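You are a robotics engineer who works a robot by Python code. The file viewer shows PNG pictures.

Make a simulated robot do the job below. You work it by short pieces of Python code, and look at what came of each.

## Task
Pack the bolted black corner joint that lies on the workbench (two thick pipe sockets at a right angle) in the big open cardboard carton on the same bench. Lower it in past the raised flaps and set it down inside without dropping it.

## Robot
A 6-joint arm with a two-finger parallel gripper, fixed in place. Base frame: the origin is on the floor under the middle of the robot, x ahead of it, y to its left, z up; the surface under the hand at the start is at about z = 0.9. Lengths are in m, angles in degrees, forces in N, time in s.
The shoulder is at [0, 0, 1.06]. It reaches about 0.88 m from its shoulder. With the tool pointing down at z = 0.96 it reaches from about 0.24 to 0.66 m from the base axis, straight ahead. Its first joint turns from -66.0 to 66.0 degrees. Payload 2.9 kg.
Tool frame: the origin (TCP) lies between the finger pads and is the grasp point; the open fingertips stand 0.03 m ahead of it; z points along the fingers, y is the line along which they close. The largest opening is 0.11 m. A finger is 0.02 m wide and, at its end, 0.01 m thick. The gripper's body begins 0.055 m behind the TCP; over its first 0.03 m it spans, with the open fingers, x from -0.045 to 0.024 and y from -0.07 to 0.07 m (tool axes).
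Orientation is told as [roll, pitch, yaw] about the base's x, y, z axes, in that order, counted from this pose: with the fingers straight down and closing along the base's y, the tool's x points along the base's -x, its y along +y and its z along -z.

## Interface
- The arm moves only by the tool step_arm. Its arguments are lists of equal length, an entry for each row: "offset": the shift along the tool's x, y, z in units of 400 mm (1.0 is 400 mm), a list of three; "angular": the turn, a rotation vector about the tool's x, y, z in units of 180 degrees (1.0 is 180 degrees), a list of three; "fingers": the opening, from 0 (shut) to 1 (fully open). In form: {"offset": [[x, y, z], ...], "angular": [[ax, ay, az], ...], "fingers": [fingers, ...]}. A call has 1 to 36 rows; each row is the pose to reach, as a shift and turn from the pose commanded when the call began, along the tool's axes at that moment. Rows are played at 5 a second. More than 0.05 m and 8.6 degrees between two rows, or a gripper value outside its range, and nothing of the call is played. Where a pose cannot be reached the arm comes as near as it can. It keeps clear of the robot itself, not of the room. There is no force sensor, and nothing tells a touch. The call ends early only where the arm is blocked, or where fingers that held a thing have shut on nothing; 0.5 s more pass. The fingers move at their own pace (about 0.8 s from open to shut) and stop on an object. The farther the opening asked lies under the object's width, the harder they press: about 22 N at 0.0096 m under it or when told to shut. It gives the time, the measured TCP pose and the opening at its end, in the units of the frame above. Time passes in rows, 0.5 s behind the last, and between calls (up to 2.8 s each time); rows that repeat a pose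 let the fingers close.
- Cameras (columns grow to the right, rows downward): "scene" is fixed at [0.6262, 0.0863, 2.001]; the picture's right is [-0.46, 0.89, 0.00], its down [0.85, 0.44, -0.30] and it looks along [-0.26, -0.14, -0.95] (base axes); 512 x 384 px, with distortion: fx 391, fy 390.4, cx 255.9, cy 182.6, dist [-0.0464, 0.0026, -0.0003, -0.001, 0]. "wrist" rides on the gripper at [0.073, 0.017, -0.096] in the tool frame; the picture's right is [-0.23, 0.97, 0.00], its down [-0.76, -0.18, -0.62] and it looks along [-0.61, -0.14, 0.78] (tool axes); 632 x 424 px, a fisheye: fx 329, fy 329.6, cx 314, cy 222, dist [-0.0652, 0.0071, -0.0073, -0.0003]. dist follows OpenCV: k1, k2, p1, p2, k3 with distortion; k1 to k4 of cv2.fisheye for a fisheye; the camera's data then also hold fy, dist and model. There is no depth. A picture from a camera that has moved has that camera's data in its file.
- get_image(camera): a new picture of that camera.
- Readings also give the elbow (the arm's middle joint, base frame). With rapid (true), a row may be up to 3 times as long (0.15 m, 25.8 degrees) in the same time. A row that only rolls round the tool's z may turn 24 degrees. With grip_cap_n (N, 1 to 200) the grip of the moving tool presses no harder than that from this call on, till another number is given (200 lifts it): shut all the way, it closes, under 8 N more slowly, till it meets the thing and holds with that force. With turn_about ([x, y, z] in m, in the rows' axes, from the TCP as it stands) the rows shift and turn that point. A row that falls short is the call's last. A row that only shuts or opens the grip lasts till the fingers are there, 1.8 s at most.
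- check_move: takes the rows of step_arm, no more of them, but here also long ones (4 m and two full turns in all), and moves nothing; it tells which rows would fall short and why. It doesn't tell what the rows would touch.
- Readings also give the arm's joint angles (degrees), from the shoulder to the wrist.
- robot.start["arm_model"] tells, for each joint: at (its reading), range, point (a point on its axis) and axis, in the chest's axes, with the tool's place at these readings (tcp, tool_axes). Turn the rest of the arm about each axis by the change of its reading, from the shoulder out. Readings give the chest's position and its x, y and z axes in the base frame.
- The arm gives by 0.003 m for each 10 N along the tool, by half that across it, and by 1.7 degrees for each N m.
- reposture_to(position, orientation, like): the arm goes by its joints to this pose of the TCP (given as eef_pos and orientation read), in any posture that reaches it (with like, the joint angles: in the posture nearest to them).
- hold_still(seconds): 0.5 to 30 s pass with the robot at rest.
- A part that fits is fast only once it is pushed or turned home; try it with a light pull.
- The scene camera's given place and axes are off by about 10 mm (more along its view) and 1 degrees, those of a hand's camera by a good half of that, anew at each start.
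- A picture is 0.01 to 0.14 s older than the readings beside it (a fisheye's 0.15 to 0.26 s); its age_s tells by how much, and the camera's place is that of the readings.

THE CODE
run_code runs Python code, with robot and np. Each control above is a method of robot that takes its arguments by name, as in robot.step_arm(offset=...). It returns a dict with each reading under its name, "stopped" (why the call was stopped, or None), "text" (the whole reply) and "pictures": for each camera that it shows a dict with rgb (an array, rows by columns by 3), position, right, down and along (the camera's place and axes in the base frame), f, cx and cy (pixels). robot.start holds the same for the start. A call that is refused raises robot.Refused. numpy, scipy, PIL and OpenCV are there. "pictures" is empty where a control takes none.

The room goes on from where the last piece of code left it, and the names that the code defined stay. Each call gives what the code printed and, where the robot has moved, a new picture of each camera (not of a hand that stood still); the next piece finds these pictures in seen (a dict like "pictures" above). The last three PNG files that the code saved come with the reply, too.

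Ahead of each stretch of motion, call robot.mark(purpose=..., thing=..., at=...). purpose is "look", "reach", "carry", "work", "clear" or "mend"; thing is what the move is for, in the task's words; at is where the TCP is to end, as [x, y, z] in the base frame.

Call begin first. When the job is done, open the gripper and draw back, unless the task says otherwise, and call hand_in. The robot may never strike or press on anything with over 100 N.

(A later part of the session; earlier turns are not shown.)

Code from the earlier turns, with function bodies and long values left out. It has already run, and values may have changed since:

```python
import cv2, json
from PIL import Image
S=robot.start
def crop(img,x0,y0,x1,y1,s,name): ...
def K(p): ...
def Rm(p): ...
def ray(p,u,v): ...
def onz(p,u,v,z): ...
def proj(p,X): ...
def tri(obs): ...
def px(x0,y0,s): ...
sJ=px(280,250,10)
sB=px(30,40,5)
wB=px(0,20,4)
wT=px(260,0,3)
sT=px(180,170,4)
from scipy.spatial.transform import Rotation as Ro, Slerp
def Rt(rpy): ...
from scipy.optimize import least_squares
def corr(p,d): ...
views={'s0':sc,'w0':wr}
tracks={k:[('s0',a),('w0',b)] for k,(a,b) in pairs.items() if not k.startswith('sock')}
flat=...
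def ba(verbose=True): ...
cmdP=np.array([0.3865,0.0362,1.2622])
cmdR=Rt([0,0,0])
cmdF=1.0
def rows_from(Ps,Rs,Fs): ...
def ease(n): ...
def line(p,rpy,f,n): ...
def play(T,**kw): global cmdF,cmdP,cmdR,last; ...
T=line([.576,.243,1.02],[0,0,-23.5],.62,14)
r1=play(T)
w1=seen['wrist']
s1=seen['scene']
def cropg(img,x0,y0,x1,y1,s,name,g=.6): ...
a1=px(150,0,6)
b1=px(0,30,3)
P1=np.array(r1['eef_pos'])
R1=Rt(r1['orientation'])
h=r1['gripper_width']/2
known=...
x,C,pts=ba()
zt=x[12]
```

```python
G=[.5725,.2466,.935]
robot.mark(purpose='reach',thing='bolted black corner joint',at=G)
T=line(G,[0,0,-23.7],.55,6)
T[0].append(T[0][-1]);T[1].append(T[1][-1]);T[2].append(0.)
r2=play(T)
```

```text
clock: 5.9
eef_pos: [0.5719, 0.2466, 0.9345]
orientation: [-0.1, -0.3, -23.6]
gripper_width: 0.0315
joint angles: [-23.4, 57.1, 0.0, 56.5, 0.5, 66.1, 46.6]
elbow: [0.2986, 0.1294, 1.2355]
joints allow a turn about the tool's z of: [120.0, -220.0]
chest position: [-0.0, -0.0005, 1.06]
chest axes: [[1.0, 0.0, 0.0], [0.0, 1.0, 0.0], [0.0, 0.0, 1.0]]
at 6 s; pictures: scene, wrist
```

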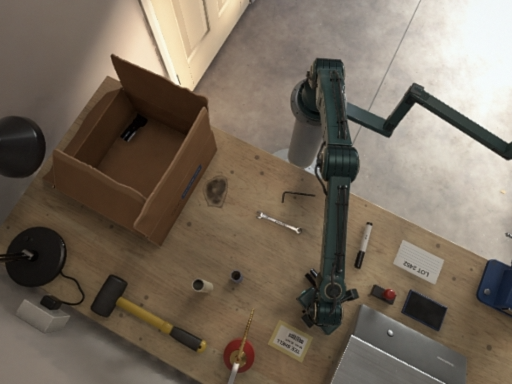

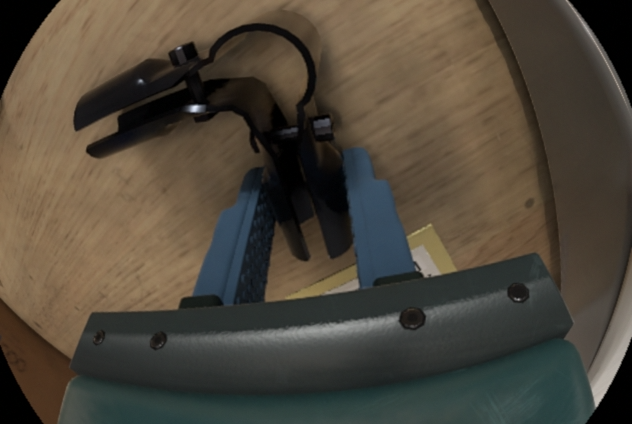

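```python
w2=seen['wrist']; s2=seen['scene']
cs=C['s0']
def ony(p,u,v,y):
    o,d=ray(p,u,v); return o+d*(y-o[1])/d[1]
for k,a in dict(fold1=(465,245),fold2=(120,735),fold3=(592,992),fold4=(912,455)).items(): print(k,onz(cs,*sB(*a),1.039))
for k,a in dict(n1=(410,72),n2=(650,180),n3=(770,242),n35=(850,280),n4=(885,295),s1=(872,335),s15=(790,480),s2=(690,670),s3=(585,800),s4=(522,925),f1=(125,548),f2=(300,632),f3=(500,737),f4=(580,795)).items():
    print(k,onz(cs,*sB(*a),1.14),onz(cs,*sB(*a),1.186))
# near flap top edge: intersect wrist rays with the scene rays along that edge
edge=[sB(*a) for a in [(650,180),(720,218),(770,242),(810,262),(850,280),(885,295)]]
for b in [(2,358),(40,330),(80,312)]:
    best=min(((tri([(cs,*(np.array(edge[i])*(1-t)+np.array(edge[i+1])*t)),(C['w0'],*wB(*b))])) for i in range(5) for t in np.linspace(0,1,20)),key=lambda r:r[1][0]); print(b,best)
edge=[sB(*a) for a in [(868,338),(790,470),(735,575),(690,665),(585,800),(522,920)]]
for b in [(45,500),(105,630),(175,745),(290,920),(400,1075)]:
    rs=[(tri([(cs,*(np.array(edge[i])*(1-t)+np.array(edge[i+1])*t)),(C['w0'],*wB(*b))])) for i in range(5) for t in np.linspace(0,1,30)]
    print(b,min(rs,key=lambda r:r[1][0]))
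AM=S['arm_model']; ch=np.array([0,0,1.06])
def fk(q):
    Tm=np.eye(4); Ts=[]
    for i in range(7):
        ax=np.array(AM['axis'][i]); 
        if np.linalg.norm(ax)>0:
            Rr=Ro.from_rotvec(ax/np.linalg.norm(ax)*np.radians(q[i]-AM['at'][i])).as_matrix(); p=np.array(AM['point'][i])
            M=np.eye(4);M[:3,:3]=Rr;M[:3,3]=p-Rr@p; Tm=Tm@M
        Ts.append(Tm)
    J=[(Ts[i]@np.r_[AM['point'][i],1])[:3]+ch for i in range(7)]
    return (Tm@np.r_[AM['tcp'],1])[:3]+ch, Tm[:3,:3]@np.array(AM['tool_axes']).T, J, Ts
print(fk(r2['joint angles'])[:3])
```

```text
fold1 [ 0.2928 -0.4866  1.039 ]
fold2 [ 0.6139 -0.4901  1.039 ]
fold3 [ 0.6127 -0.2033  1.039 ]
fold4 [ 0.2889 -0.2041  1.039 ]
n1 [ 0.2558 -0.5065  1.14  ] [ 0.2751 -0.4744  1.186 ]
n2 [ 0.2533 -0.3631  1.14  ] [ 0.2727 -0.3386  1.186 ]
n3 [ 0.2558 -0.2916  1.14  ] [ 0.2752 -0.271   1.186 ]
n35 [ 0.2559 -0.2459  1.14  ] [ 0.2752 -0.2277  1.186 ]
n4 [ 0.2551 -0.2265  1.14  ] [ 0.2745 -0.2094  1.186 ]
s1 [ 0.277  -0.2213  1.14  ] [ 0.2952 -0.2045  1.186 ]
s15 [ 0.3616 -0.218   1.14  ] [ 0.3753 -0.2013  1.186 ]
s2 [ 0.4651 -0.2109  1.14  ] [ 0.4732 -0.1946  1.186 ]
s3 [ 0.5403 -0.2211  1.14  ] [ 0.5444 -0.2043  1.186 ]
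s4 [ 0.6022 -0.2157  1.14  ] [ 0.603  -0.1991  1.186 ]
f1 [ 0.5375 -0.4814  1.14  ] [ 0.5418 -0.4507  1.186 ]
f2 [ 0.5336 -0.3826  1.14  ] [ 0.5381 -0.3572  1.186 ]
f3 [ 0.5331 -0.2716  1.14  ] [ 0.5376 -0.252   1.186 ]
f4 [ 0.5393 -0.2244  1.14  ] [ 0.5435 -0.2074  1.186 ]
(2, 358) (array([ 0.2612, -0.2634,  1.1517]), [3.919459049750863e-06, 3.9194590497397515e-06])
(40, 330) (array([ 0.2684, -0.2156,  1.1682]), [0.0013821233182527762, 0.0013821233182528426])
(80, 312) (array([ 0.2663, -0.22  ,  1.1524]), [0.005653638786880994, 0.005653638786881094])
(45, 500) (array([ 0.3082, -0.2026,  1.1927]), [0.00047096764324110934, 0.00047096764324116805])
(105, 630) (array([ 0.3431, -0.2021,  1.1922]), [6.207724021683386e-05, 6.207724021681055e-05])
(175, 745) (array([ 0.376 , -0.2021,  1.1898]), [5.696152559453293e-07, 5.696152559501062e-07])
(290, 920) (array([ 0.427 , -0.1981,  1.1912]), [0.00022792285830149862, 0.00022792285830150274])
(400, 1075) (array([ 0.4732, -0.1919,  1.1972]), [4.519266311490388e-05, 4.519266311483926e-05])
(array([0.5726, 0.2464, 0.9355]), array([[-0.9159,  0.4014,  0.0061],
       [ 0.4014,  0.9159, -0.0012],
       [-0.0061,  0.0014, -1.    ]]), [array([0.   , 0.   , 0.941]), array([0.  , 0.  , 1.06]), array([0.0849, 0.0368, 1.1198]), array([0.2975, 0.1287, 1.235 ]), array([0.5203, 0.2251, 1.1607]), array([0.5715, 0.2466, 1.1364]), array([0.5718, 0.2466, 1.0704])])
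at 6 s; pictures: none, as the robot has not moved
```

```python
def quad(a,b,c,d,n=40,m=20):
    a,b,c,d=map(np.array,(a,b,c,d)); return np.array([(a*(1-s)+b*s)*(1-t)+(d*(1-s)+c*s)*t for s in np.linspace(0,1,n) for t in np.linspace(0,1,m)])
x0,x1,y0,y1=.292,.610,-.207,-.487
parts={'near':np.r_[quad([x0,y0,.9],[x0,y1,.9],[x0,y1,1.04],[x0,y0,1.04]),quad([x0,y0,1.04],[x0,y1,1.04],[.276,y1,1.186],[.276,y0,1.186])],
'side':np.r_[quad([x0,y0,.9],[x1,y0,.9],[x1,y0,1.04],[x0,y0,1.04]),quad([x0,y0,1.04],[x1,y0,1.04],[x1,y0,1.195],[x0,y0,1.195])],
'far':np.r_[quad([x1,y0,.9],[x1,y1,.9],[x1,y1,1.04],[x1,y0,1.04]),quad([x1,y0,1.04],[x1,y1,1.04],[.53,y1,1.14],[.53,y0,1.14])],
'back':quad([x0,y1,.9],[x1,y1,.9],[x1,y1,1.04],[x0,y1,1.04])}
for k,a in dict(p1=(548,370),p2=(585,405),p25=(570,430),p3=(455,485),p4=(490,508)).items(): print(k,onz(cs,*sB(*a),.915))
parts['other']=quad([.3,-.43,.92],[.395,-.43,.92],[.395,-.48,.92],[.3,-.48,.92])
from scipy.spatial import cKDTree
trees={k:cKDTree(v) for k,v in parts.items()}
def ik(p,Rg,q0):
    idx=[0,1,3,4,5,6]
    def f(z):
        q=np.zeros(7);q[idx]=z;a,b,_,_=fk(q); return np.r_[a-p,.2*Ro.from_matrix(b@Rg.T).as_rotvec()]
    o=least_squares(f,np.array(q0)[idx]); q=np.zeros(7);q[idx]=o.x; return q
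def box(xs,ys,zs): return np.array([[a,b,c] for a in np.linspace(*xs,5) for b in np.linspace(*ys,7) for c in np.linspace(*zs,4)])
hand=np.r_[box((-.05,.03),(-.075,.075),(-.055,-.12)),box((.05,.095),(-.005,.04),(-.08,-.125))]
obj=np.r_[box((-.027,.075),(-.018,.02),(0,.035)),box((.035,.075),(-.082,.02),(0,.035))]
def clear(p,yaw):
    Rg=Rt([0,0,yaw]); az=-np.degrees(np.arctan2(p[1],p[0])); q=ik(np.array(p),Rg,[az,45,0,75,0,60,-az-yaw]); _,_,J,_=fk(q)
    fore=np.r_[np.linspace(J[3],J[4],30),np.linspace(J[4],J[5],8)]
    out={}
    for n,Pn in dict(fore=fore,hand=hand@Rg.T+p,obj=obj@Rg.T+p).items():
        d={k:t.query(Pn)[0].min() for k,t in trees.items()}; k=min(d,key=d.get); out[n]=(k,round(float(d[k]),3))
    return q,out
for p in ([.40,-.34],[.41,-.345],[.42,-.35],[.40,-.36],[.39,-.33],[.42,-.33],[.43,-.36]):
  for yaw in (-24,-45,-65,-85):
    res=[clear(np.r_[p,z],yaw)[1] for z in (.938,1.0,1.05,1.1,1.15)]
    print(p,yaw,{n:min((r[n] for r in res),key=lambda t:t[1]) for n in res[0]})
```

```text
p1 [ 0.3001 -0.4682  0.915 ]
p2 [ 0.3096 -0.4354  0.915 ]
p25 [ 0.3279 -0.4346  0.915 ]
p3 [ 0.3906 -0.477   0.915 ]
p4 [ 0.3934 -0.45    0.915 ]
[0.4, -0.34] -24 {'fore': ('near', 0.051), 'hand': ('near', 0.019), 'obj': ('near', 0.006)}
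[0.4, -0.34] -45 {'fore': ('near', 0.051), 'hand': ('near', 0.034), 'obj': ('near', 0.003)}
[0.4, -0.34] -65 {'fore': ('near', 0.051), 'hand': ('near', 0.028), 'obj': ('near', 0.002)}
[0.4, -0.34] -85 {'fore': ('near', 0.051), 'hand': ('near', 0.031), 'obj': ('near', 0.02)}
[0.41, -0.345] -24 {'fore': ('near', 0.053), 'hand': ('near', 0.029), 'obj': ('near', 0.016)}
[0.41, -0.345] -45 {'fore': ('near', 0.053), 'hand': ('far', 0.033), 'obj': ('near', 0.007)}
[0.41, -0.345] -65 {'fore': ('near', 0.053), 'hand': ('far', 0.032), 'obj': ('near', 0.012)}
[0.41, -0.345] -85 {'fore': ('near', 0.053), 'hand': ('side', 0.04), 'obj': ('near', 0.03)}
[0.42, -0.35] -24 {'fore': ('near', 0.055), 'hand': ('far', 0.035), 'obj': ('other', 0.02)}
[0.42, -0.35] -45 {'fore': ('near', 0.055), 'hand': ('far', 0.023), 'obj': ('near', 0.017)}
[0.42, -0.35] -65 {'fore': ('near', 0.055), 'hand': ('far', 0.023), 'obj': ('near', 0.022)}
[0.42, -0.35] -85 {'fore': ('near', 0.055), 'hand': ('far', 0.032), 'obj': ('near', 0.04)}
[0.4, -0.36] -24 {'fore': ('near', 0.048), 'hand': ('near', 0.019), 'obj': ('near', 0.007)}
[0.4, -0.36] -45 {'fore': ('near', 0.048), 'hand': ('near', 0.034), 'obj': ('near', 0.002)}
[0.4, -0.36] -65 {'fore': ('near', 0.048), 'hand': ('near', 0.027), 'obj': ('near', 0.003)}
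[0.4, -0.36] -85 {'fore': ('near', 0.048), 'hand': ('near', 0.031), 'obj': ('near', 0.02)}
[0.39, -0.33] -24 {'fore': ('near', 0.048), 'hand': ('near', 0.01), 'obj': ('near', 0.003)}
[0.39, -0.33] -45 {'fore': ('near', 0.048), 'hand': ('near', 0.024), 'obj': ('near', 0.001)}
[0.39, -0.33] -65 {'fore': ('near', 0.048), 'hand': ('near', 0.018), 'obj': ('near', 0.0)}
[0.39, -0.33] -85 {'fore': ('near', 0.048), 'hand': ('near', 0.021), 'obj': ('near', 0.01)}
[0.42, -0.33] -24 {'fore': ('side', 0.053), 'hand': ('far', 0.035), 'obj': ('near', 0.026)}
[0.42, -0.33] -45 {'fore': ('side', 0.053), 'hand': ('far', 0.023), 'obj': ('near', 0.017)}
[0.42, -0.33] -65 {'fore': ('side', 0.053), 'hand': ('side', 0.02), 'obj': ('near', 0.022)}
[0.42, -0.33] -85 {'fore': ('side', 0.053), 'hand': ('side', 0.025), 'obj': ('near', 0.04)}
[0.43, -0.36] -24 {'fore': ('near', 0.055), 'hand': ('far', 0.025), 'obj': ('other', 0.011)}
[0.43, -0.36] -45 {'fore': ('near', 0.055), 'hand': ('far', 0.014), 'obj': ('near', 0.027)}
[0.43, -0.36] -65 {'fore': ('near', 0.055), 'hand': ('far', 0.014), 'obj': ('near', 0.032)}
[0.43, -0.36] -85 {'fore': ('near', 0.055), 'hand': ('far', 0.023), 'obj': ('other', 0.046)}
at 6 s; pictures: none, as the robot has not moved
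```

```python
for p in ([.415,-.345],[.415,-.355],[.42,-.345],[.41,-.34]):
  for yaw in (-88,-92,-98):
    res=[clear(np.r_[p,z],yaw)[1] for z in (.938,1.0,1.05,1.1,1.15)]
    print(p,yaw,{n:min((r[n] for r in res),key=lambda t:t[1]) for n in res[0]})
robot.mark(purpose='carry',thing='bolted black corner joint',at=[.416,-.348,.94])
r3=play(line([.562,.240,1.03],[0,0,-24],0,5))
```

```text
[0.415, -0.345] -88 {'fore': ('near', 0.055), 'hand': ('far', 0.039), 'obj': ('near', 0.038)}
[0.415, -0.345] -92 {'fore': ('near', 0.055), 'hand': ('far', 0.04), 'obj': ('near', 0.042)}
[0.415, -0.345] -98 {'fore': ('near', 0.055), 'hand': ('far', 0.038), 'obj': ('near', 0.047)}
[0.415, -0.355] -88 {'fore': ('near', 0.053), 'hand': ('far', 0.039), 'obj': ('near', 0.039)}
[0.415, -0.355] -92 {'fore': ('near', 0.053), 'hand': ('far', 0.04), 'obj': ('near', 0.042)}
[0.415, -0.355] -98 {'fore': ('near', 0.053), 'hand': ('far', 0.037), 'obj': ('near', 0.047)}
[0.42, -0.345] -88 {'fore': ('near', 0.056), 'hand': ('far', 0.034), 'obj': ('near', 0.043)}
[0.42, -0.345] -92 {'fore': ('near', 0.056), 'hand': ('far', 0.035), 'obj': ('near', 0.047)}
[0.42, -0.345] -98 {'fore': ('near', 0.056), 'hand': ('far', 0.033), 'obj': ('near', 0.052)}
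[0.41, -0.34] -88 {'fore': ('near', 0.054), 'hand': ('side', 0.037), 'obj': ('near', 0.034)}
[0.41, -0.34] -92 {'fore': ('near', 0.054), 'hand': ('side', 0.038), 'obj': ('near', 0.037)}
[0.41, -0.34] -98 {'fore': ('near', 0.054), 'hand': ('near', 0.037), 'obj': ('near', 0.042)}
clock: 7.3
eef_pos: [0.5619, 0.2397, 1.0318]
orientation: [0.1, 0.0, -24.1]
gripper_width: 0.0315
joint angles: [-23.1, 49.9, 0.0, 53.0, -0.5, 77.0, 47.7]
elbow: [0.2766, 0.1172, 1.273]
joints allow a turn about the tool's z of: [120.0, -220.0]
chest position: [-0.0, -0.0005, 1.06]
chest axes: [[1.0, 0.0, 0.0], [0.0, 1.0, 0.0], [0.0, 0.0, 1.0]]
at 7 s; pictures: scene, wrist
```

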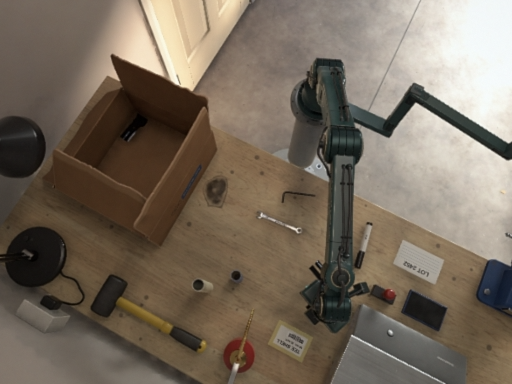

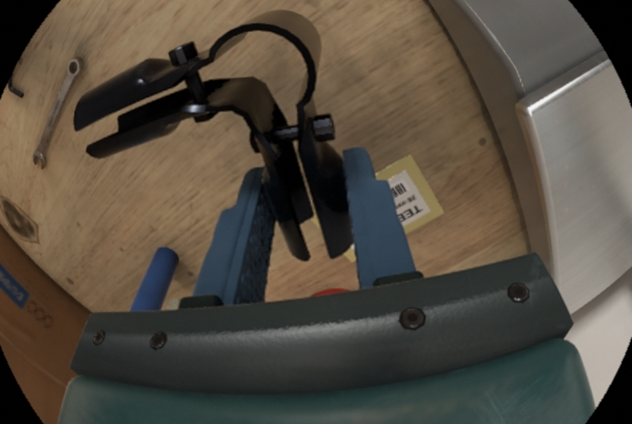

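```python
from scipy.interpolate import PchipInterpolator, CubicSpline
def spline(wps,rpy,f,n):
    W=np.vstack([cmdP,wps]); d=np.r_[0,np.cumsum(np.linalg.norm(np.diff(W,axis=0),axis=1))]
    cs_=PchipInterpolator(d,W); u=np.linspace(0,d[-1],500); Q=cs_(u); L=np.r_[0,np.cumsum(np.linalg.norm(np.diff(Q,axis=0),axis=1))]
    s=np.clip(ease(n),0,1); sl=Slerp([0,1],Ro.from_matrix([cmdR,Rt(rpy)]))
    return [cs_(np.interp(a*L[-1],L,u)) for a in s],[sl(a).as_matrix() for a in s],[cmdF+(f-cmdF)*a for a in s]
T=spline([[.525,.19,1.15],[.46,.05,1.255],[.425,-.1,1.278],[.412,-.22,1.278],[.412,-.305,1.262],[.416,-.346,1.21]],[0,0,-92],0,28)
print(robot.check_move(**rows_from(*T))['text'])
q=r3['joint angles']
for p,Rg in zip(T[0],T[1]):
    q=ik(p,Rg,q)
    print(p,np.round(q),{n:round(min(t.query(Pn@Rg.T+p)[0].min() for t in trees.values()),3) for n,Pn in dict(hand=hand,obj=obj).items()})
print(onz(cs,*sT(73,458),1.1),onz(cs,*sT(292,555),1.1),onz(cs,*sT(225,420),1.0))
```

```text
every row is in reach
[0.5614 0.2394 1.0327] [-23.  50.   0.  53.   0.  77.  47.] {'hand': np.float64(0.358), 'obj': np.float64(0.386)}
[0.5595 0.2377 1.0405] [-23.  49.   0.  53.   0.  78.  48.] {'hand': np.float64(0.356), 'obj': np.float64(0.385)}
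[0.5564 0.2345 1.0529] [-23.  48.   0.  53.   0.  79.  49.] {'hand': np.float64(0.352), 'obj': np.float64(0.383)}
[0.5521 0.2295 1.0694] [-23.  46.   0.  54.   0.  80.  50.] {'hand': np.float64(0.347), 'obj': np.float64(0.38)}
[0.5464 0.2223 1.0892] [-22.  44.   0.  54.   0.  82.  52.] {'hand': np.float64(0.339), 'obj': np.float64(0.375)}
[0.5394 0.2123 1.1117] [-21.  42.   0.  54.   0.  84.  53.] {'hand': np.float64(0.329), 'obj': np.float64(0.368)}
[0.5308 0.1991 1.136 ] [-21.  39.   0.  55.   0.  86.  55.] {'hand': np.float64(0.316), 'obj': np.float64(0.359)}
[0.5202 0.1821 1.1606] [-19.  36.   0.  56.   0.  88.  57.] {'hand': np.float64(0.3), 'obj': np.float64(0.345)}
[0.5082 0.1608 1.1847] [-17.  32.   0.  58.  -1.  90.  59.] {'hand': np.float64(0.282), 'obj': np.float64(0.328)}
[0.4953 0.1357 1.2076] [-15.  29.   0.  59.  -0.  92.  59.] {'hand': np.float64(0.263), 'obj': np.float64(0.308)}
[0.4819 0.107  1.2285] [-13.  25.   0.  61.  -0.  94.  60.] {'hand': np.float64(0.243), 'obj': np.float64(0.282)}
[0.4686 0.0745 1.2462] [-9. 22.  0. 62. -0. 95. 60.] {'hand': np.float64(0.222), 'obj': np.float64(0.25)}
[0.4564 0.0383 1.2581] [-5. 20.  0. 64. -0. 96. 59.] {'hand': np.float64(0.2), 'obj': np.float64(0.215)}
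[0.4456 0.0003 1.2668] [-0. 18.  0. 66. -0. 97. 58.] {'hand': np.float64(0.178), 'obj': np.float64(0.179)}
[ 0.4363 -0.0386  1.2734] [ 5. 16.  0. 66. -0. 98. 57.] {'hand': np.float64(0.16), 'obj': np.float64(0.143)}
[ 0.4286 -0.0777  1.2773] [10. 16.  0. 66. -0. 98. 55.] {'hand': np.float64(0.147), 'obj': np.float64(0.108)}
[ 0.4225 -0.1165  1.278 ] [15. 17.  0. 65. -0. 99. 53.] {'hand': np.float64(0.139), 'obj': np.float64(0.076)}
[ 0.4171 -0.1541  1.278 ] [20. 18.  0. 63. -0. 99. 52.] {'hand': np.float64(0.138), 'obj': np.float64(0.053)}
[ 0.4132 -0.1903  1.278 ] [ 25.  20.   0.  60.  -0. 100.  51.] {'hand': np.float64(0.138), 'obj': np.float64(0.048)}
[ 0.412  -0.2245  1.2779] [ 29.  23.   0.  56.  -0. 102.  50.] {'hand': np.float64(0.138), 'obj': np.float64(0.048)}
[ 0.412  -0.2562  1.2749] [ 32.  26.   0.  51.  -0. 103.  50.] {'hand': np.float64(0.135), 'obj': np.float64(0.045)}
[ 0.412  -0.2845  1.2688] [ 35.  29.   0.  47.  -0. 104.  49.] {'hand': np.float64(0.135), 'obj': np.float64(0.039)}
[ 0.412  -0.3085  1.2603] [ 37.  32.   0.  44.  -0. 104.  49.] {'hand': np.float64(0.138), 'obj': np.float64(0.04)}
[ 0.413  -0.3249  1.246 ] [ 38.  33.   0.  44.  -0. 103.  50.] {'hand': np.float64(0.13), 'obj': np.float64(0.045)}
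[ 0.4142 -0.335   1.2315] [ 39.  34.   0.  45.  -0. 100.  51.] {'hand': np.float64(0.119), 'obj': np.float64(0.053)}
[ 0.4152 -0.3413  1.22  ] [39. 35.  0. 47. -0. 99. 52.] {'hand': np.float64(0.109), 'obj': np.float64(0.057)}
[ 0.4158 -0.3448  1.2126] [40. 35.  0. 48. -0. 97. 52.] {'hand': np.float64(0.103), 'obj': np.float64(0.058)}
[ 0.416 -0.346  1.21 ] [40. 35.  0. 48. -0. 97. 52.] {'hand': np.float64(0.101), 'obj': np.float64(0.058)}
[ 0.6495 -0.0311  1.1   ] [0.639  0.1015 1.1   ] [0.589  0.0278 1.    ]
at 7 s; pictures: scene, wrist
```

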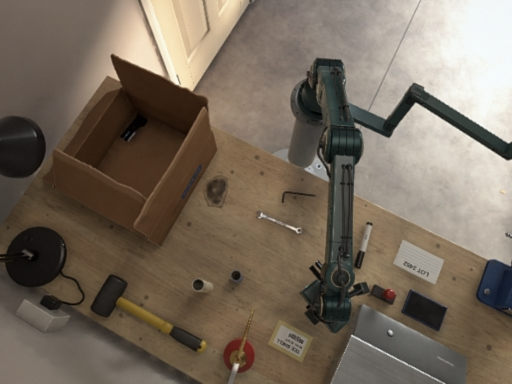

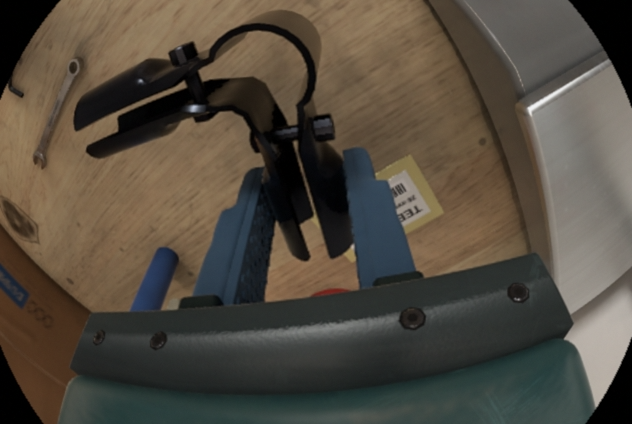

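```python
L,e=tri([(cs,17,146),(C['w0'],32,368)]); print('lamp',L,e)
lampedge=np.array([onz(cs,46,146,z) for z in np.linspace(1.0,1.6,13)])
dm=min(np.linalg.norm(lampedge[:,:2]-p[:2],axis=1).min() for p in T[0]); print(dm)
assert dm>.13
robot.mark(purpose='carry',thing='bolted black corner joint',at=[.416,-.346,.94])
r4=play(T)
```

```text
lamp [ 0.5792 -0.4704  1.2669] [0.0005551361739847275, 0.0005551361739847624]
0.14381990824176333
clock: 13.3
eef_pos: [0.4167, -0.3462, 1.2095]
orientation: [-0.3, 0.1, -91.9]
gripper_width: 0.0315
joint angles: [39.7, 35.3, 0.0, 47.6, -1.0, 97.4, 53.2]
elbow: [0.1779, -0.1526, 1.3463]
joints allow a turn about the tool's z of: [120.0, -230.0]
chest position: [-0.0, -0.0005, 1.06]
chest axes: [[1.0, 0.0, 0.0], [0.0, 1.0, 0.0], [0.0, 0.0, 1.0]]
at 13 s; pictures: scene, wrist
```

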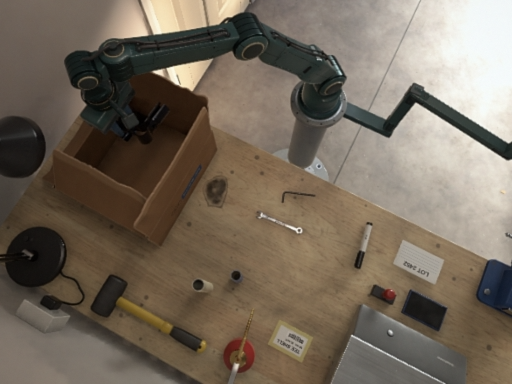

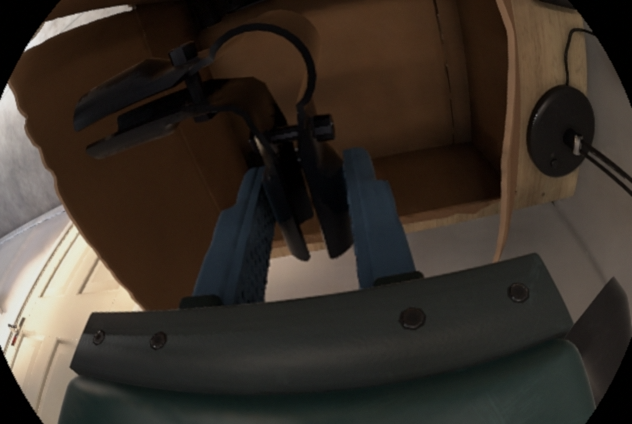

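```python
w4=seen['wrist']; s4=seen['scene']
ws=[w4['rgb']]+[robot.get_image(camera='wrist')['pictures']['wrist']['rgb'] for _ in range(2)]
wm=np.mean(ws,0)
cw=corr(w4,x[6:12])
cropg(wm,0,0,632,330,2,'a.png',.5)
_,_,J,Ts=fk(r4['joint angles'])
im=cv2.resize((255*(s4['rgb'][0:160,50:290]/255.)**.6).astype(np.uint8),None,fx=6,fy=6,interpolation=cv2.INTER_CUBIC)
def d(X,c):
    u=(proj(cs,X)[0]-[50,0]+.5)*6; cv2.circle(im,tuple(int(v) for v in u),3,c,-1)
for X in J[3:]: d(X,(255,0,0))
for X in np.linspace(J[3],J[4],12): d(X,(255,255,0))
Image.fromarray(im).save('b.png')
cropg(wm,300,0,560,270,4,'c.png',.5)
```

```text
at 13 s; pictures: a.png, b.png, c.png
```

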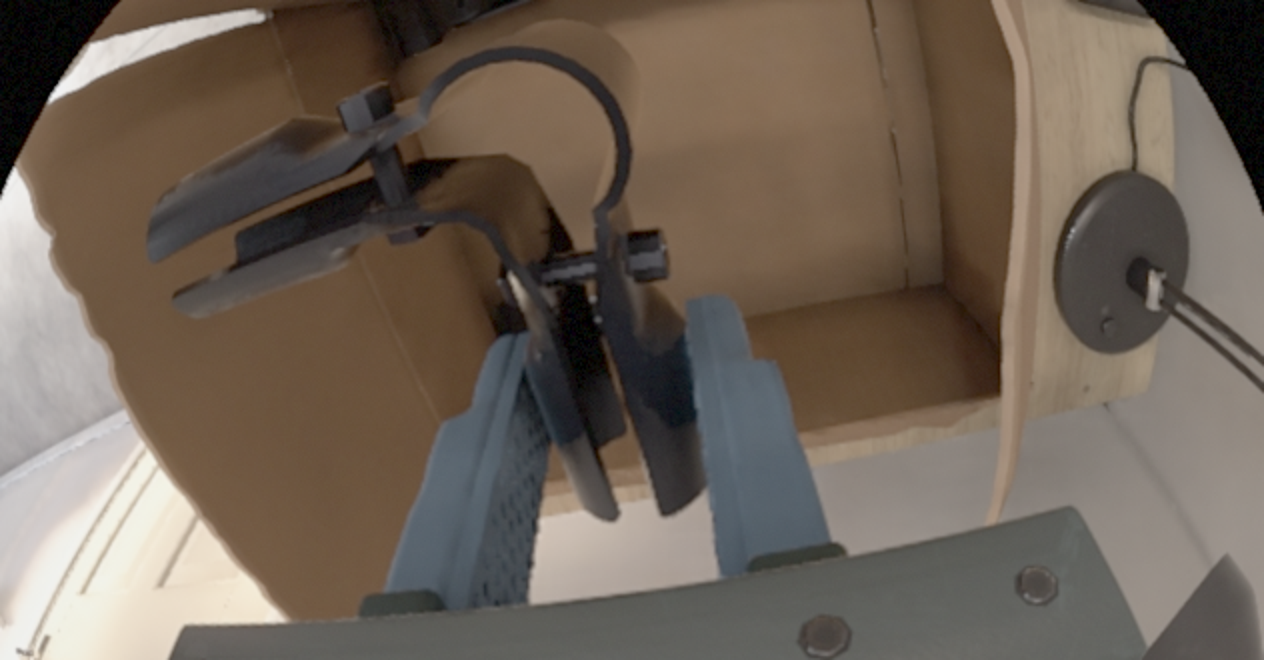

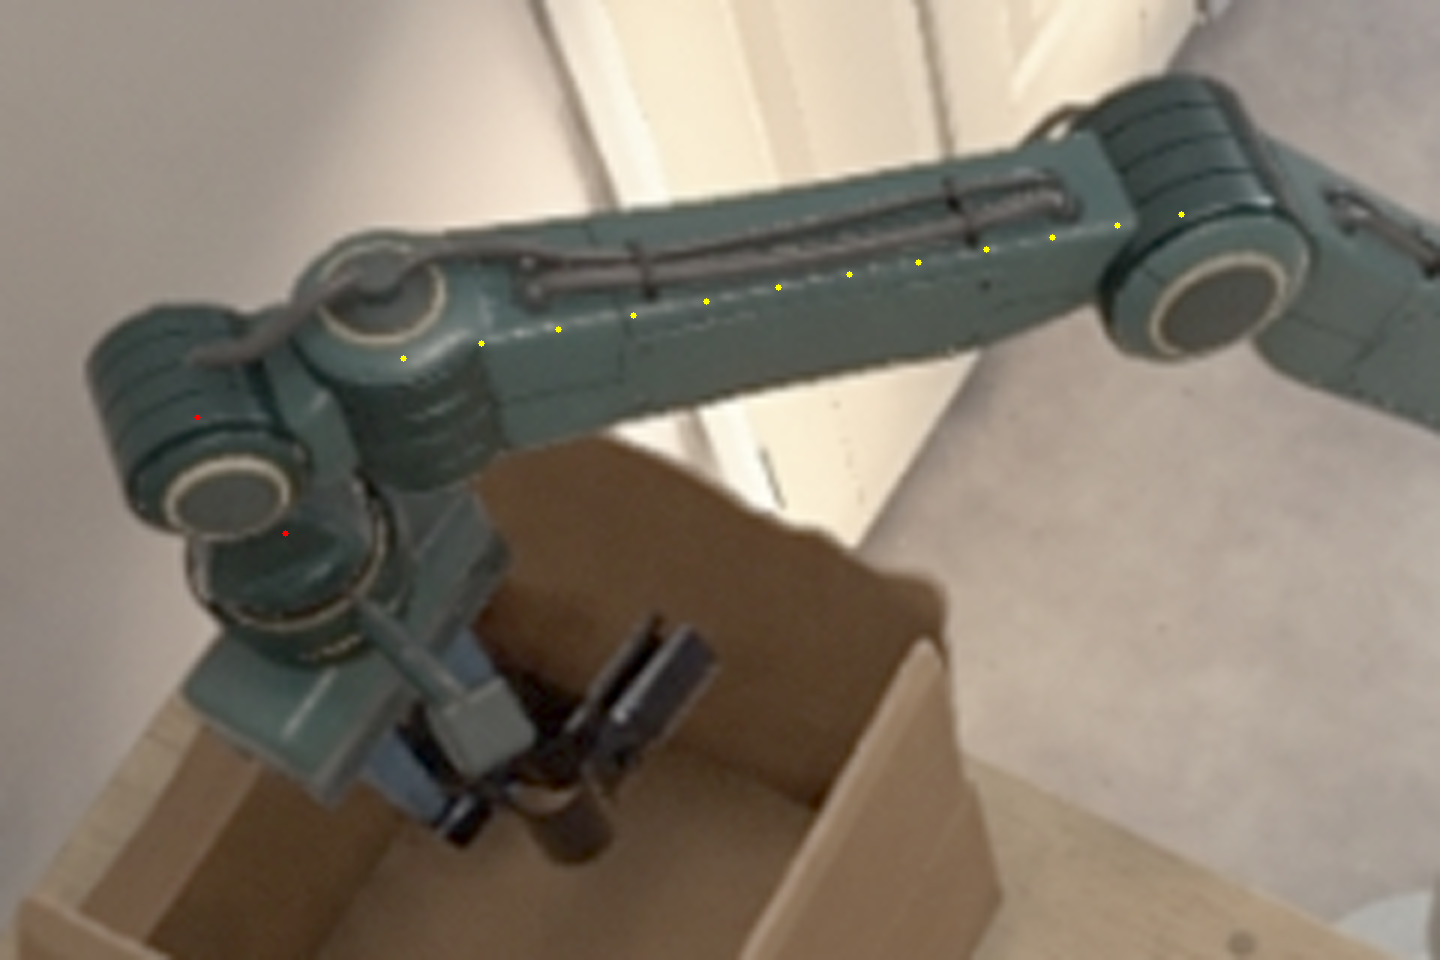

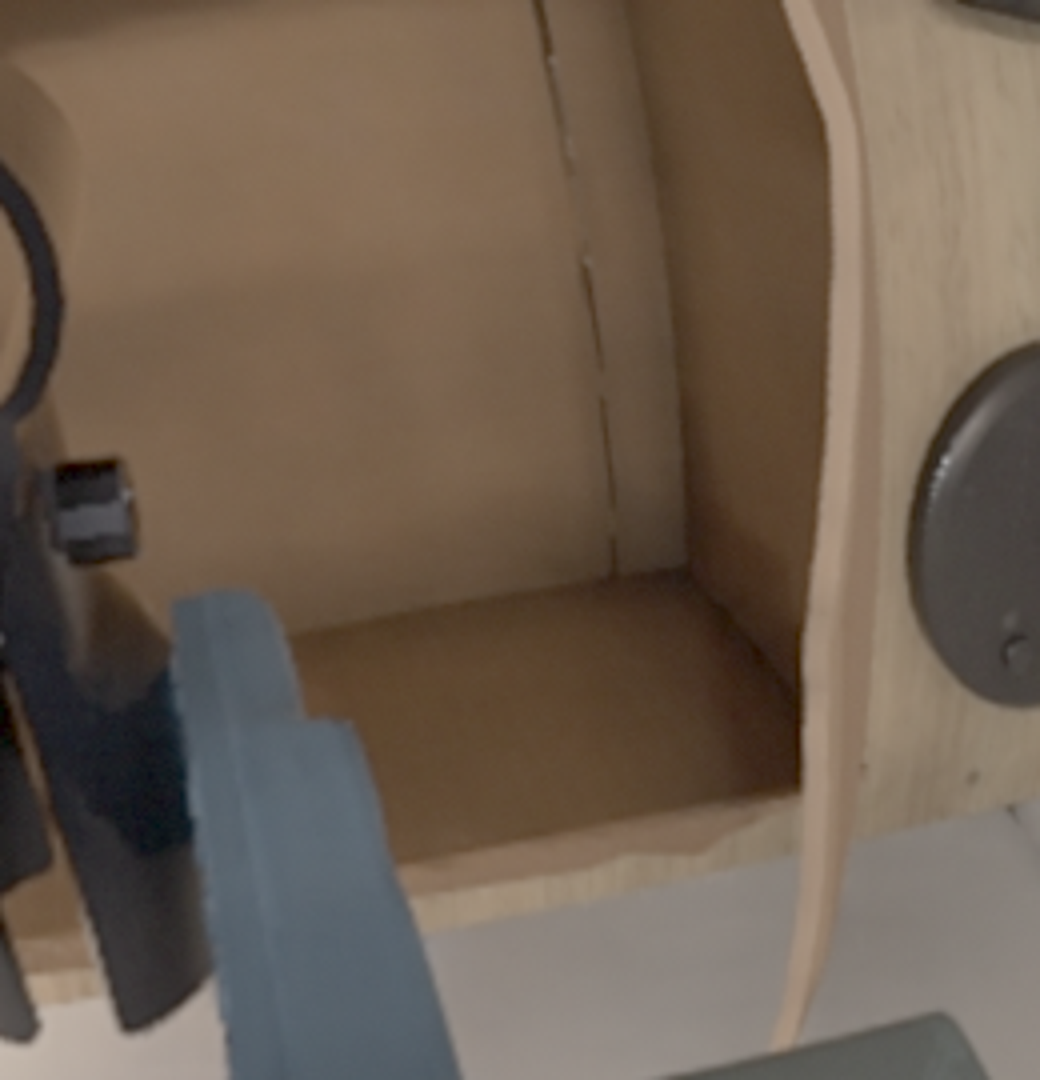

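```python
cropg(wm,120,0,330,90,6,'a.png',.45)
A=px(0,0,2); Cc=px(300,0,4)
for k,a in dict(d1=A(405,55),d2=A(440,45),d3=A(445,27),d4=A(530,0),d5=A(370,5),corner=Cc(688,567),seam1=Cc(615,572),seam2=Cc(537,0),fw=Cc(630,0),bw=Cc(295,635),nw=A(497,330),nw2=A(400,75)).items():
    print(k,onz(cw,*a,.905),onz(cw,*a,.915),onz(cw,*a,.93))
print('far flap tip',tri([(cs,*sB(125,548)),(cw,*Cc(785,1045))]))
for a in [(785,0),(828,150),(826,400),(805,650),(795,950)]: print(onz(cw,*Cc(*a),1.14))
# near flap top
edge=[sB(*a) for a in [(410,72),(550,135),(650,180),(720,218),(770,242),(810,262),(850,280),(885,295)]]
for b in [(20,165),(52,240),(80,300),(115,380),(190,505),(285,615)]:
    rs=[(tri([(cs,*(np.array(edge[i])*(1-t)+np.array(edge[i+1])*t)),(cw,*A(*b))])) for i in range(7) for t in np.linspace(0,1,30)]
    print(b,min(rs,key=lambda r:r[1][0]))
im=cv2.resize((255*(wm[:300]/255.)**.5).astype(np.uint8),None,fx=2,fy=2,interpolation=cv2.INTER_CUBIC)
Rg=Rt([0,0,-92]); pg=np.array([.416,-.346,.94])
fp=np.array([[-.025,-.016],[-.025,.016],[.072,.016],[.072,-.08],[.04,-.08],[.04,-.016]])
U=(proj(cw,np.c_[fp,np.full(6,.035)]@Rg.T+pg)+.5)*2
cv2.polylines(im,[U.astype(np.int32)],True,(0,255,0),1)
for z in (.905,1.039):
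    cor=np.array([[x0,y0,z],[x1,y0,z],[x1,y1,z],[x0,y1,z],[x0,y0,z]])
    U=(proj(cw,np.concatenate([np.linspace(cor[i],cor[i+1],20) for i in range(4)]))+.5)*2
    cv2.polylines(im,[U.astype(np.int32)],True,(255,0,0),1)
Image.fromarray(im).save('b.png')
```

```text
d1 [ 0.3001 -0.2543  0.905 ] [ 0.3036 -0.255   0.915 ] [ 0.3089 -0.2559  0.93  ]
d2 [ 0.3233 -0.2571  0.905 ] [ 0.3262 -0.2576  0.915 ] [ 0.3306 -0.2585  0.93  ]
d3 [ 0.3299 -0.2466  0.905 ] [ 0.3326 -0.2474  0.915 ] [ 0.3367 -0.2487  0.93  ]
d4 [ 0.3835 -0.2482  0.905 ] [ 0.3849 -0.249   0.915 ] [ 0.387  -0.2502  0.93  ]
d5 [ 0.289  -0.2105  0.905 ] [ 0.2928 -0.2122  0.915 ] [ 0.2984 -0.2148  0.93  ]
corner [ 0.6107 -0.493   0.905 ] [ 0.6064 -0.4876  0.915 ] [ 0.6    -0.4796  0.93  ]
seam1 [ 0.5811 -0.4903  0.905 ] [ 0.5776 -0.485   0.915 ] [ 0.5723 -0.4771  0.93  ]
seam2 [ 0.5817 -0.2866  0.905 ] [ 0.5782 -0.2864  0.915 ] [ 0.5728 -0.2861  0.93  ]
fw [ 0.6141 -0.2874  0.905 ] [ 0.6097 -0.2872  0.915 ] [ 0.6032 -0.2869  0.93  ]
bw [ 0.4627 -0.4922  0.905 ] [ 0.4621 -0.4869  0.915 ] [ 0.4612 -0.4789  0.93  ]
nw [ 0.2931 -0.4587  0.905 ] [ 0.2967 -0.4542  0.915 ] [ 0.3022 -0.4474  0.93  ]
nw2 [ 0.2928 -0.2659  0.905 ] [ 0.2964 -0.2663  0.915 ] [ 0.302  -0.2668  0.93  ]
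far flap tip (array([ 0.5382, -0.4815,  1.1373]), [0.001686873092173403, 0.0016868730921736157])
[ 0.5359 -0.282   1.14  ]
[ 0.5391 -0.3047  1.14  ]
[ 0.5351 -0.343   1.14  ]
[ 0.5313 -0.3848  1.14  ]
[ 0.5355 -0.4497  1.14  ]
(20, 165) (array([ 0.2744, -0.2314,  1.1841]), [2.911067129052562e-05, 2.9110671290497206e-05])
(52, 240) (array([ 0.2731, -0.2605,  1.1802]), [0.00010815170511399115, 0.0001081517051141555])
(80, 300) (array([ 0.272 , -0.2828,  1.1785]), [0.00013155124797054846, 0.00013155124797059438])
(115, 380) (array([ 0.2723, -0.3107,  1.1808]), [2.3014216443636753e-05, 2.301421644370952e-05])
(190, 505) (array([ 0.2715, -0.3597,  1.1823]), [5.986615394436354e-05, 5.986615394426933e-05])
(285, 615) (array([ 0.2715, -0.4176,  1.1798]), [0.00023147909490473979, 0.00023147909490449673])
at 13 s; pictures: a.png, b.png
```

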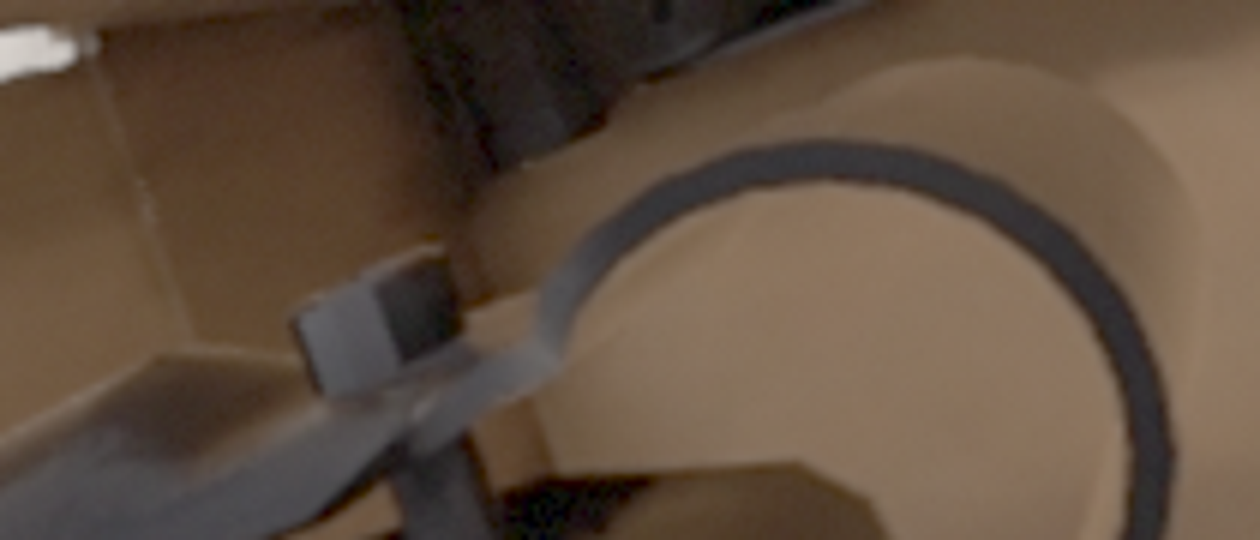

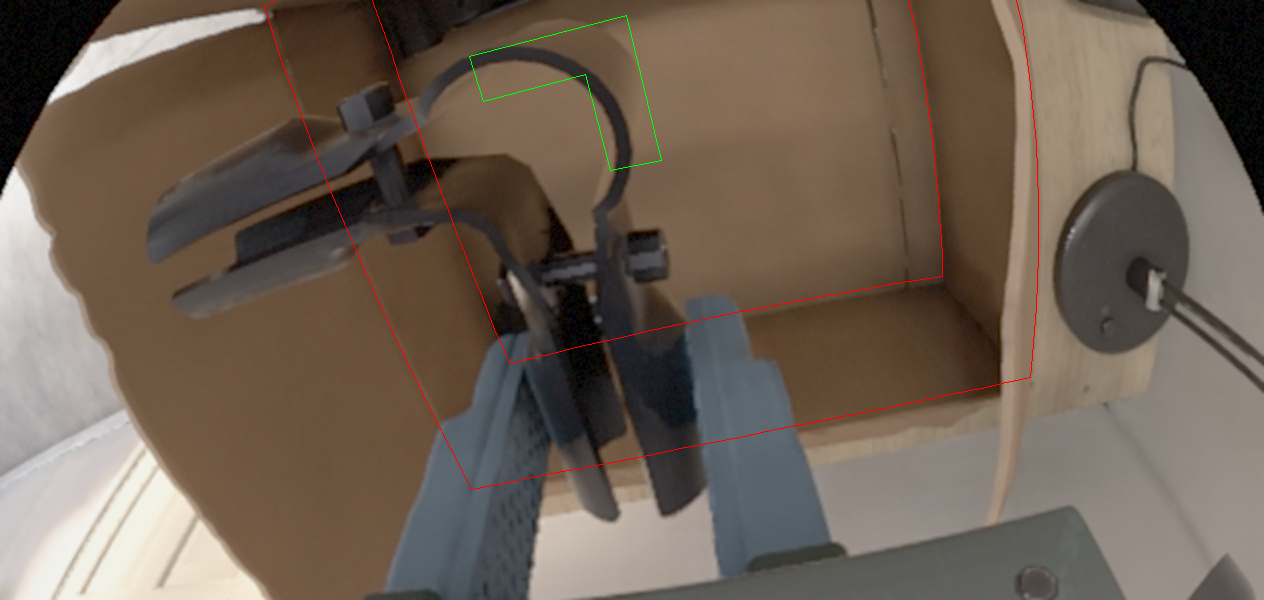

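```python
Bb=px(50,0,6)
e1=(J[4]-J[3])/np.linalg.norm(J[4]-J[3]); nrm=np.cross([0,0,1],e1); nrm/=np.linalg.norm(nrm); up=np.cross(e1,nrm)
low=[]
for a,lat in [((510,450),.022),((700,402),.022),((985,345),.022),((1095,300),.022),((700,305),.022),((700,200),-.022),((425,488),.027)]:
    o,dd=ray(cs,*Bb(*a)); t=(lat-(o-J[3])@nrm)/(dd@nrm); X=o+t*dd-J[3]; print(a,round(X@e1,3),round(X@up,3)); low.append(X@up)
print(clear(np.array([.418,-.355,.938]),-92))
assert min(low[:4])>-.038
robot.mark(purpose='carry',thing='bolted black corner joint',at=[.418,-.355,.94])
T=spline([[.418,-.355,1.13],[.418,-.355,.972]],[0,0,-92],0,12)
r5=play(T)
```

```text
(510, 450) 0.23 -0.023
(700, 402) 0.171 -0.019
(985, 345) 0.076 -0.019
(1095, 300) 0.039 -0.006
(700, 305) 0.172 0.027
(700, 200) 0.157 0.019
(425, 488) 0.258 -0.026
(array([40.3398, 44.7008,  0.    , 81.5575,  0.0017, 53.7385, 51.6509]), {'fore': ('near', 0.054), 'hand': ('near', 0.049), 'obj': ('near', 0.045)})
clock: 16.0
eef_pos: [0.419, -0.355, 0.9711]
orientation: [-0.2, 0.0, -91.9]
gripper_width: 0.0315
joint angles: [40.3, 42.2, 0.0, 79.6, 0.2, 58.3, 51.4]
elbow: [0.2026, -0.1731, 1.3132]
joints allow a turn about the tool's z of: [120.0, -220.0]
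chest position: [-0.0, -0.0005, 1.06]
chest axes: [[1.0, 0.0, 0.0], [0.0, 1.0, 0.0], [0.0, 0.0, 1.0]]
at 16 s; pictures: scene, wrist
```

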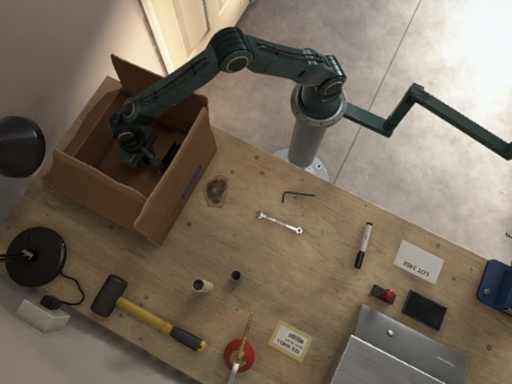

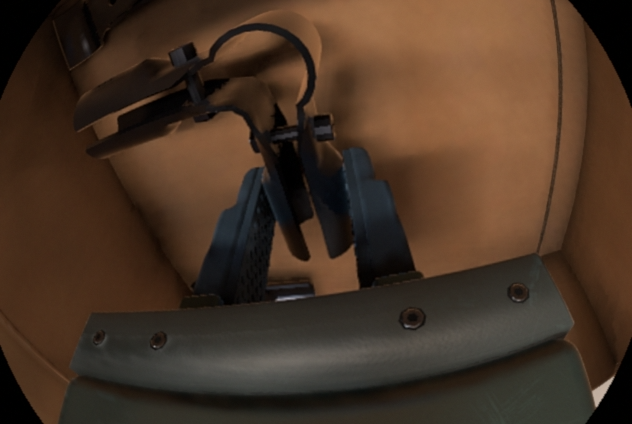

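```python
w5=seen['wrist']; s5=seen['scene']
wm5=np.mean([w5['rgb']]+[robot.get_image(camera='wrist')['pictures']['wrist']['rgb'] for _ in range(2)],0)
cw5=corr(w5,x[6:12])
cropg(wm5,400,0,632,290,4,'a.png',.6)
cropg(wm5,20,0,260,310,4,'b.png',.5)
cropg(s5['rgb'],40,20,260,250,5,'c.png',.6)
```

```text
at 16 s; pictures: a.png, b.png, c.png
```

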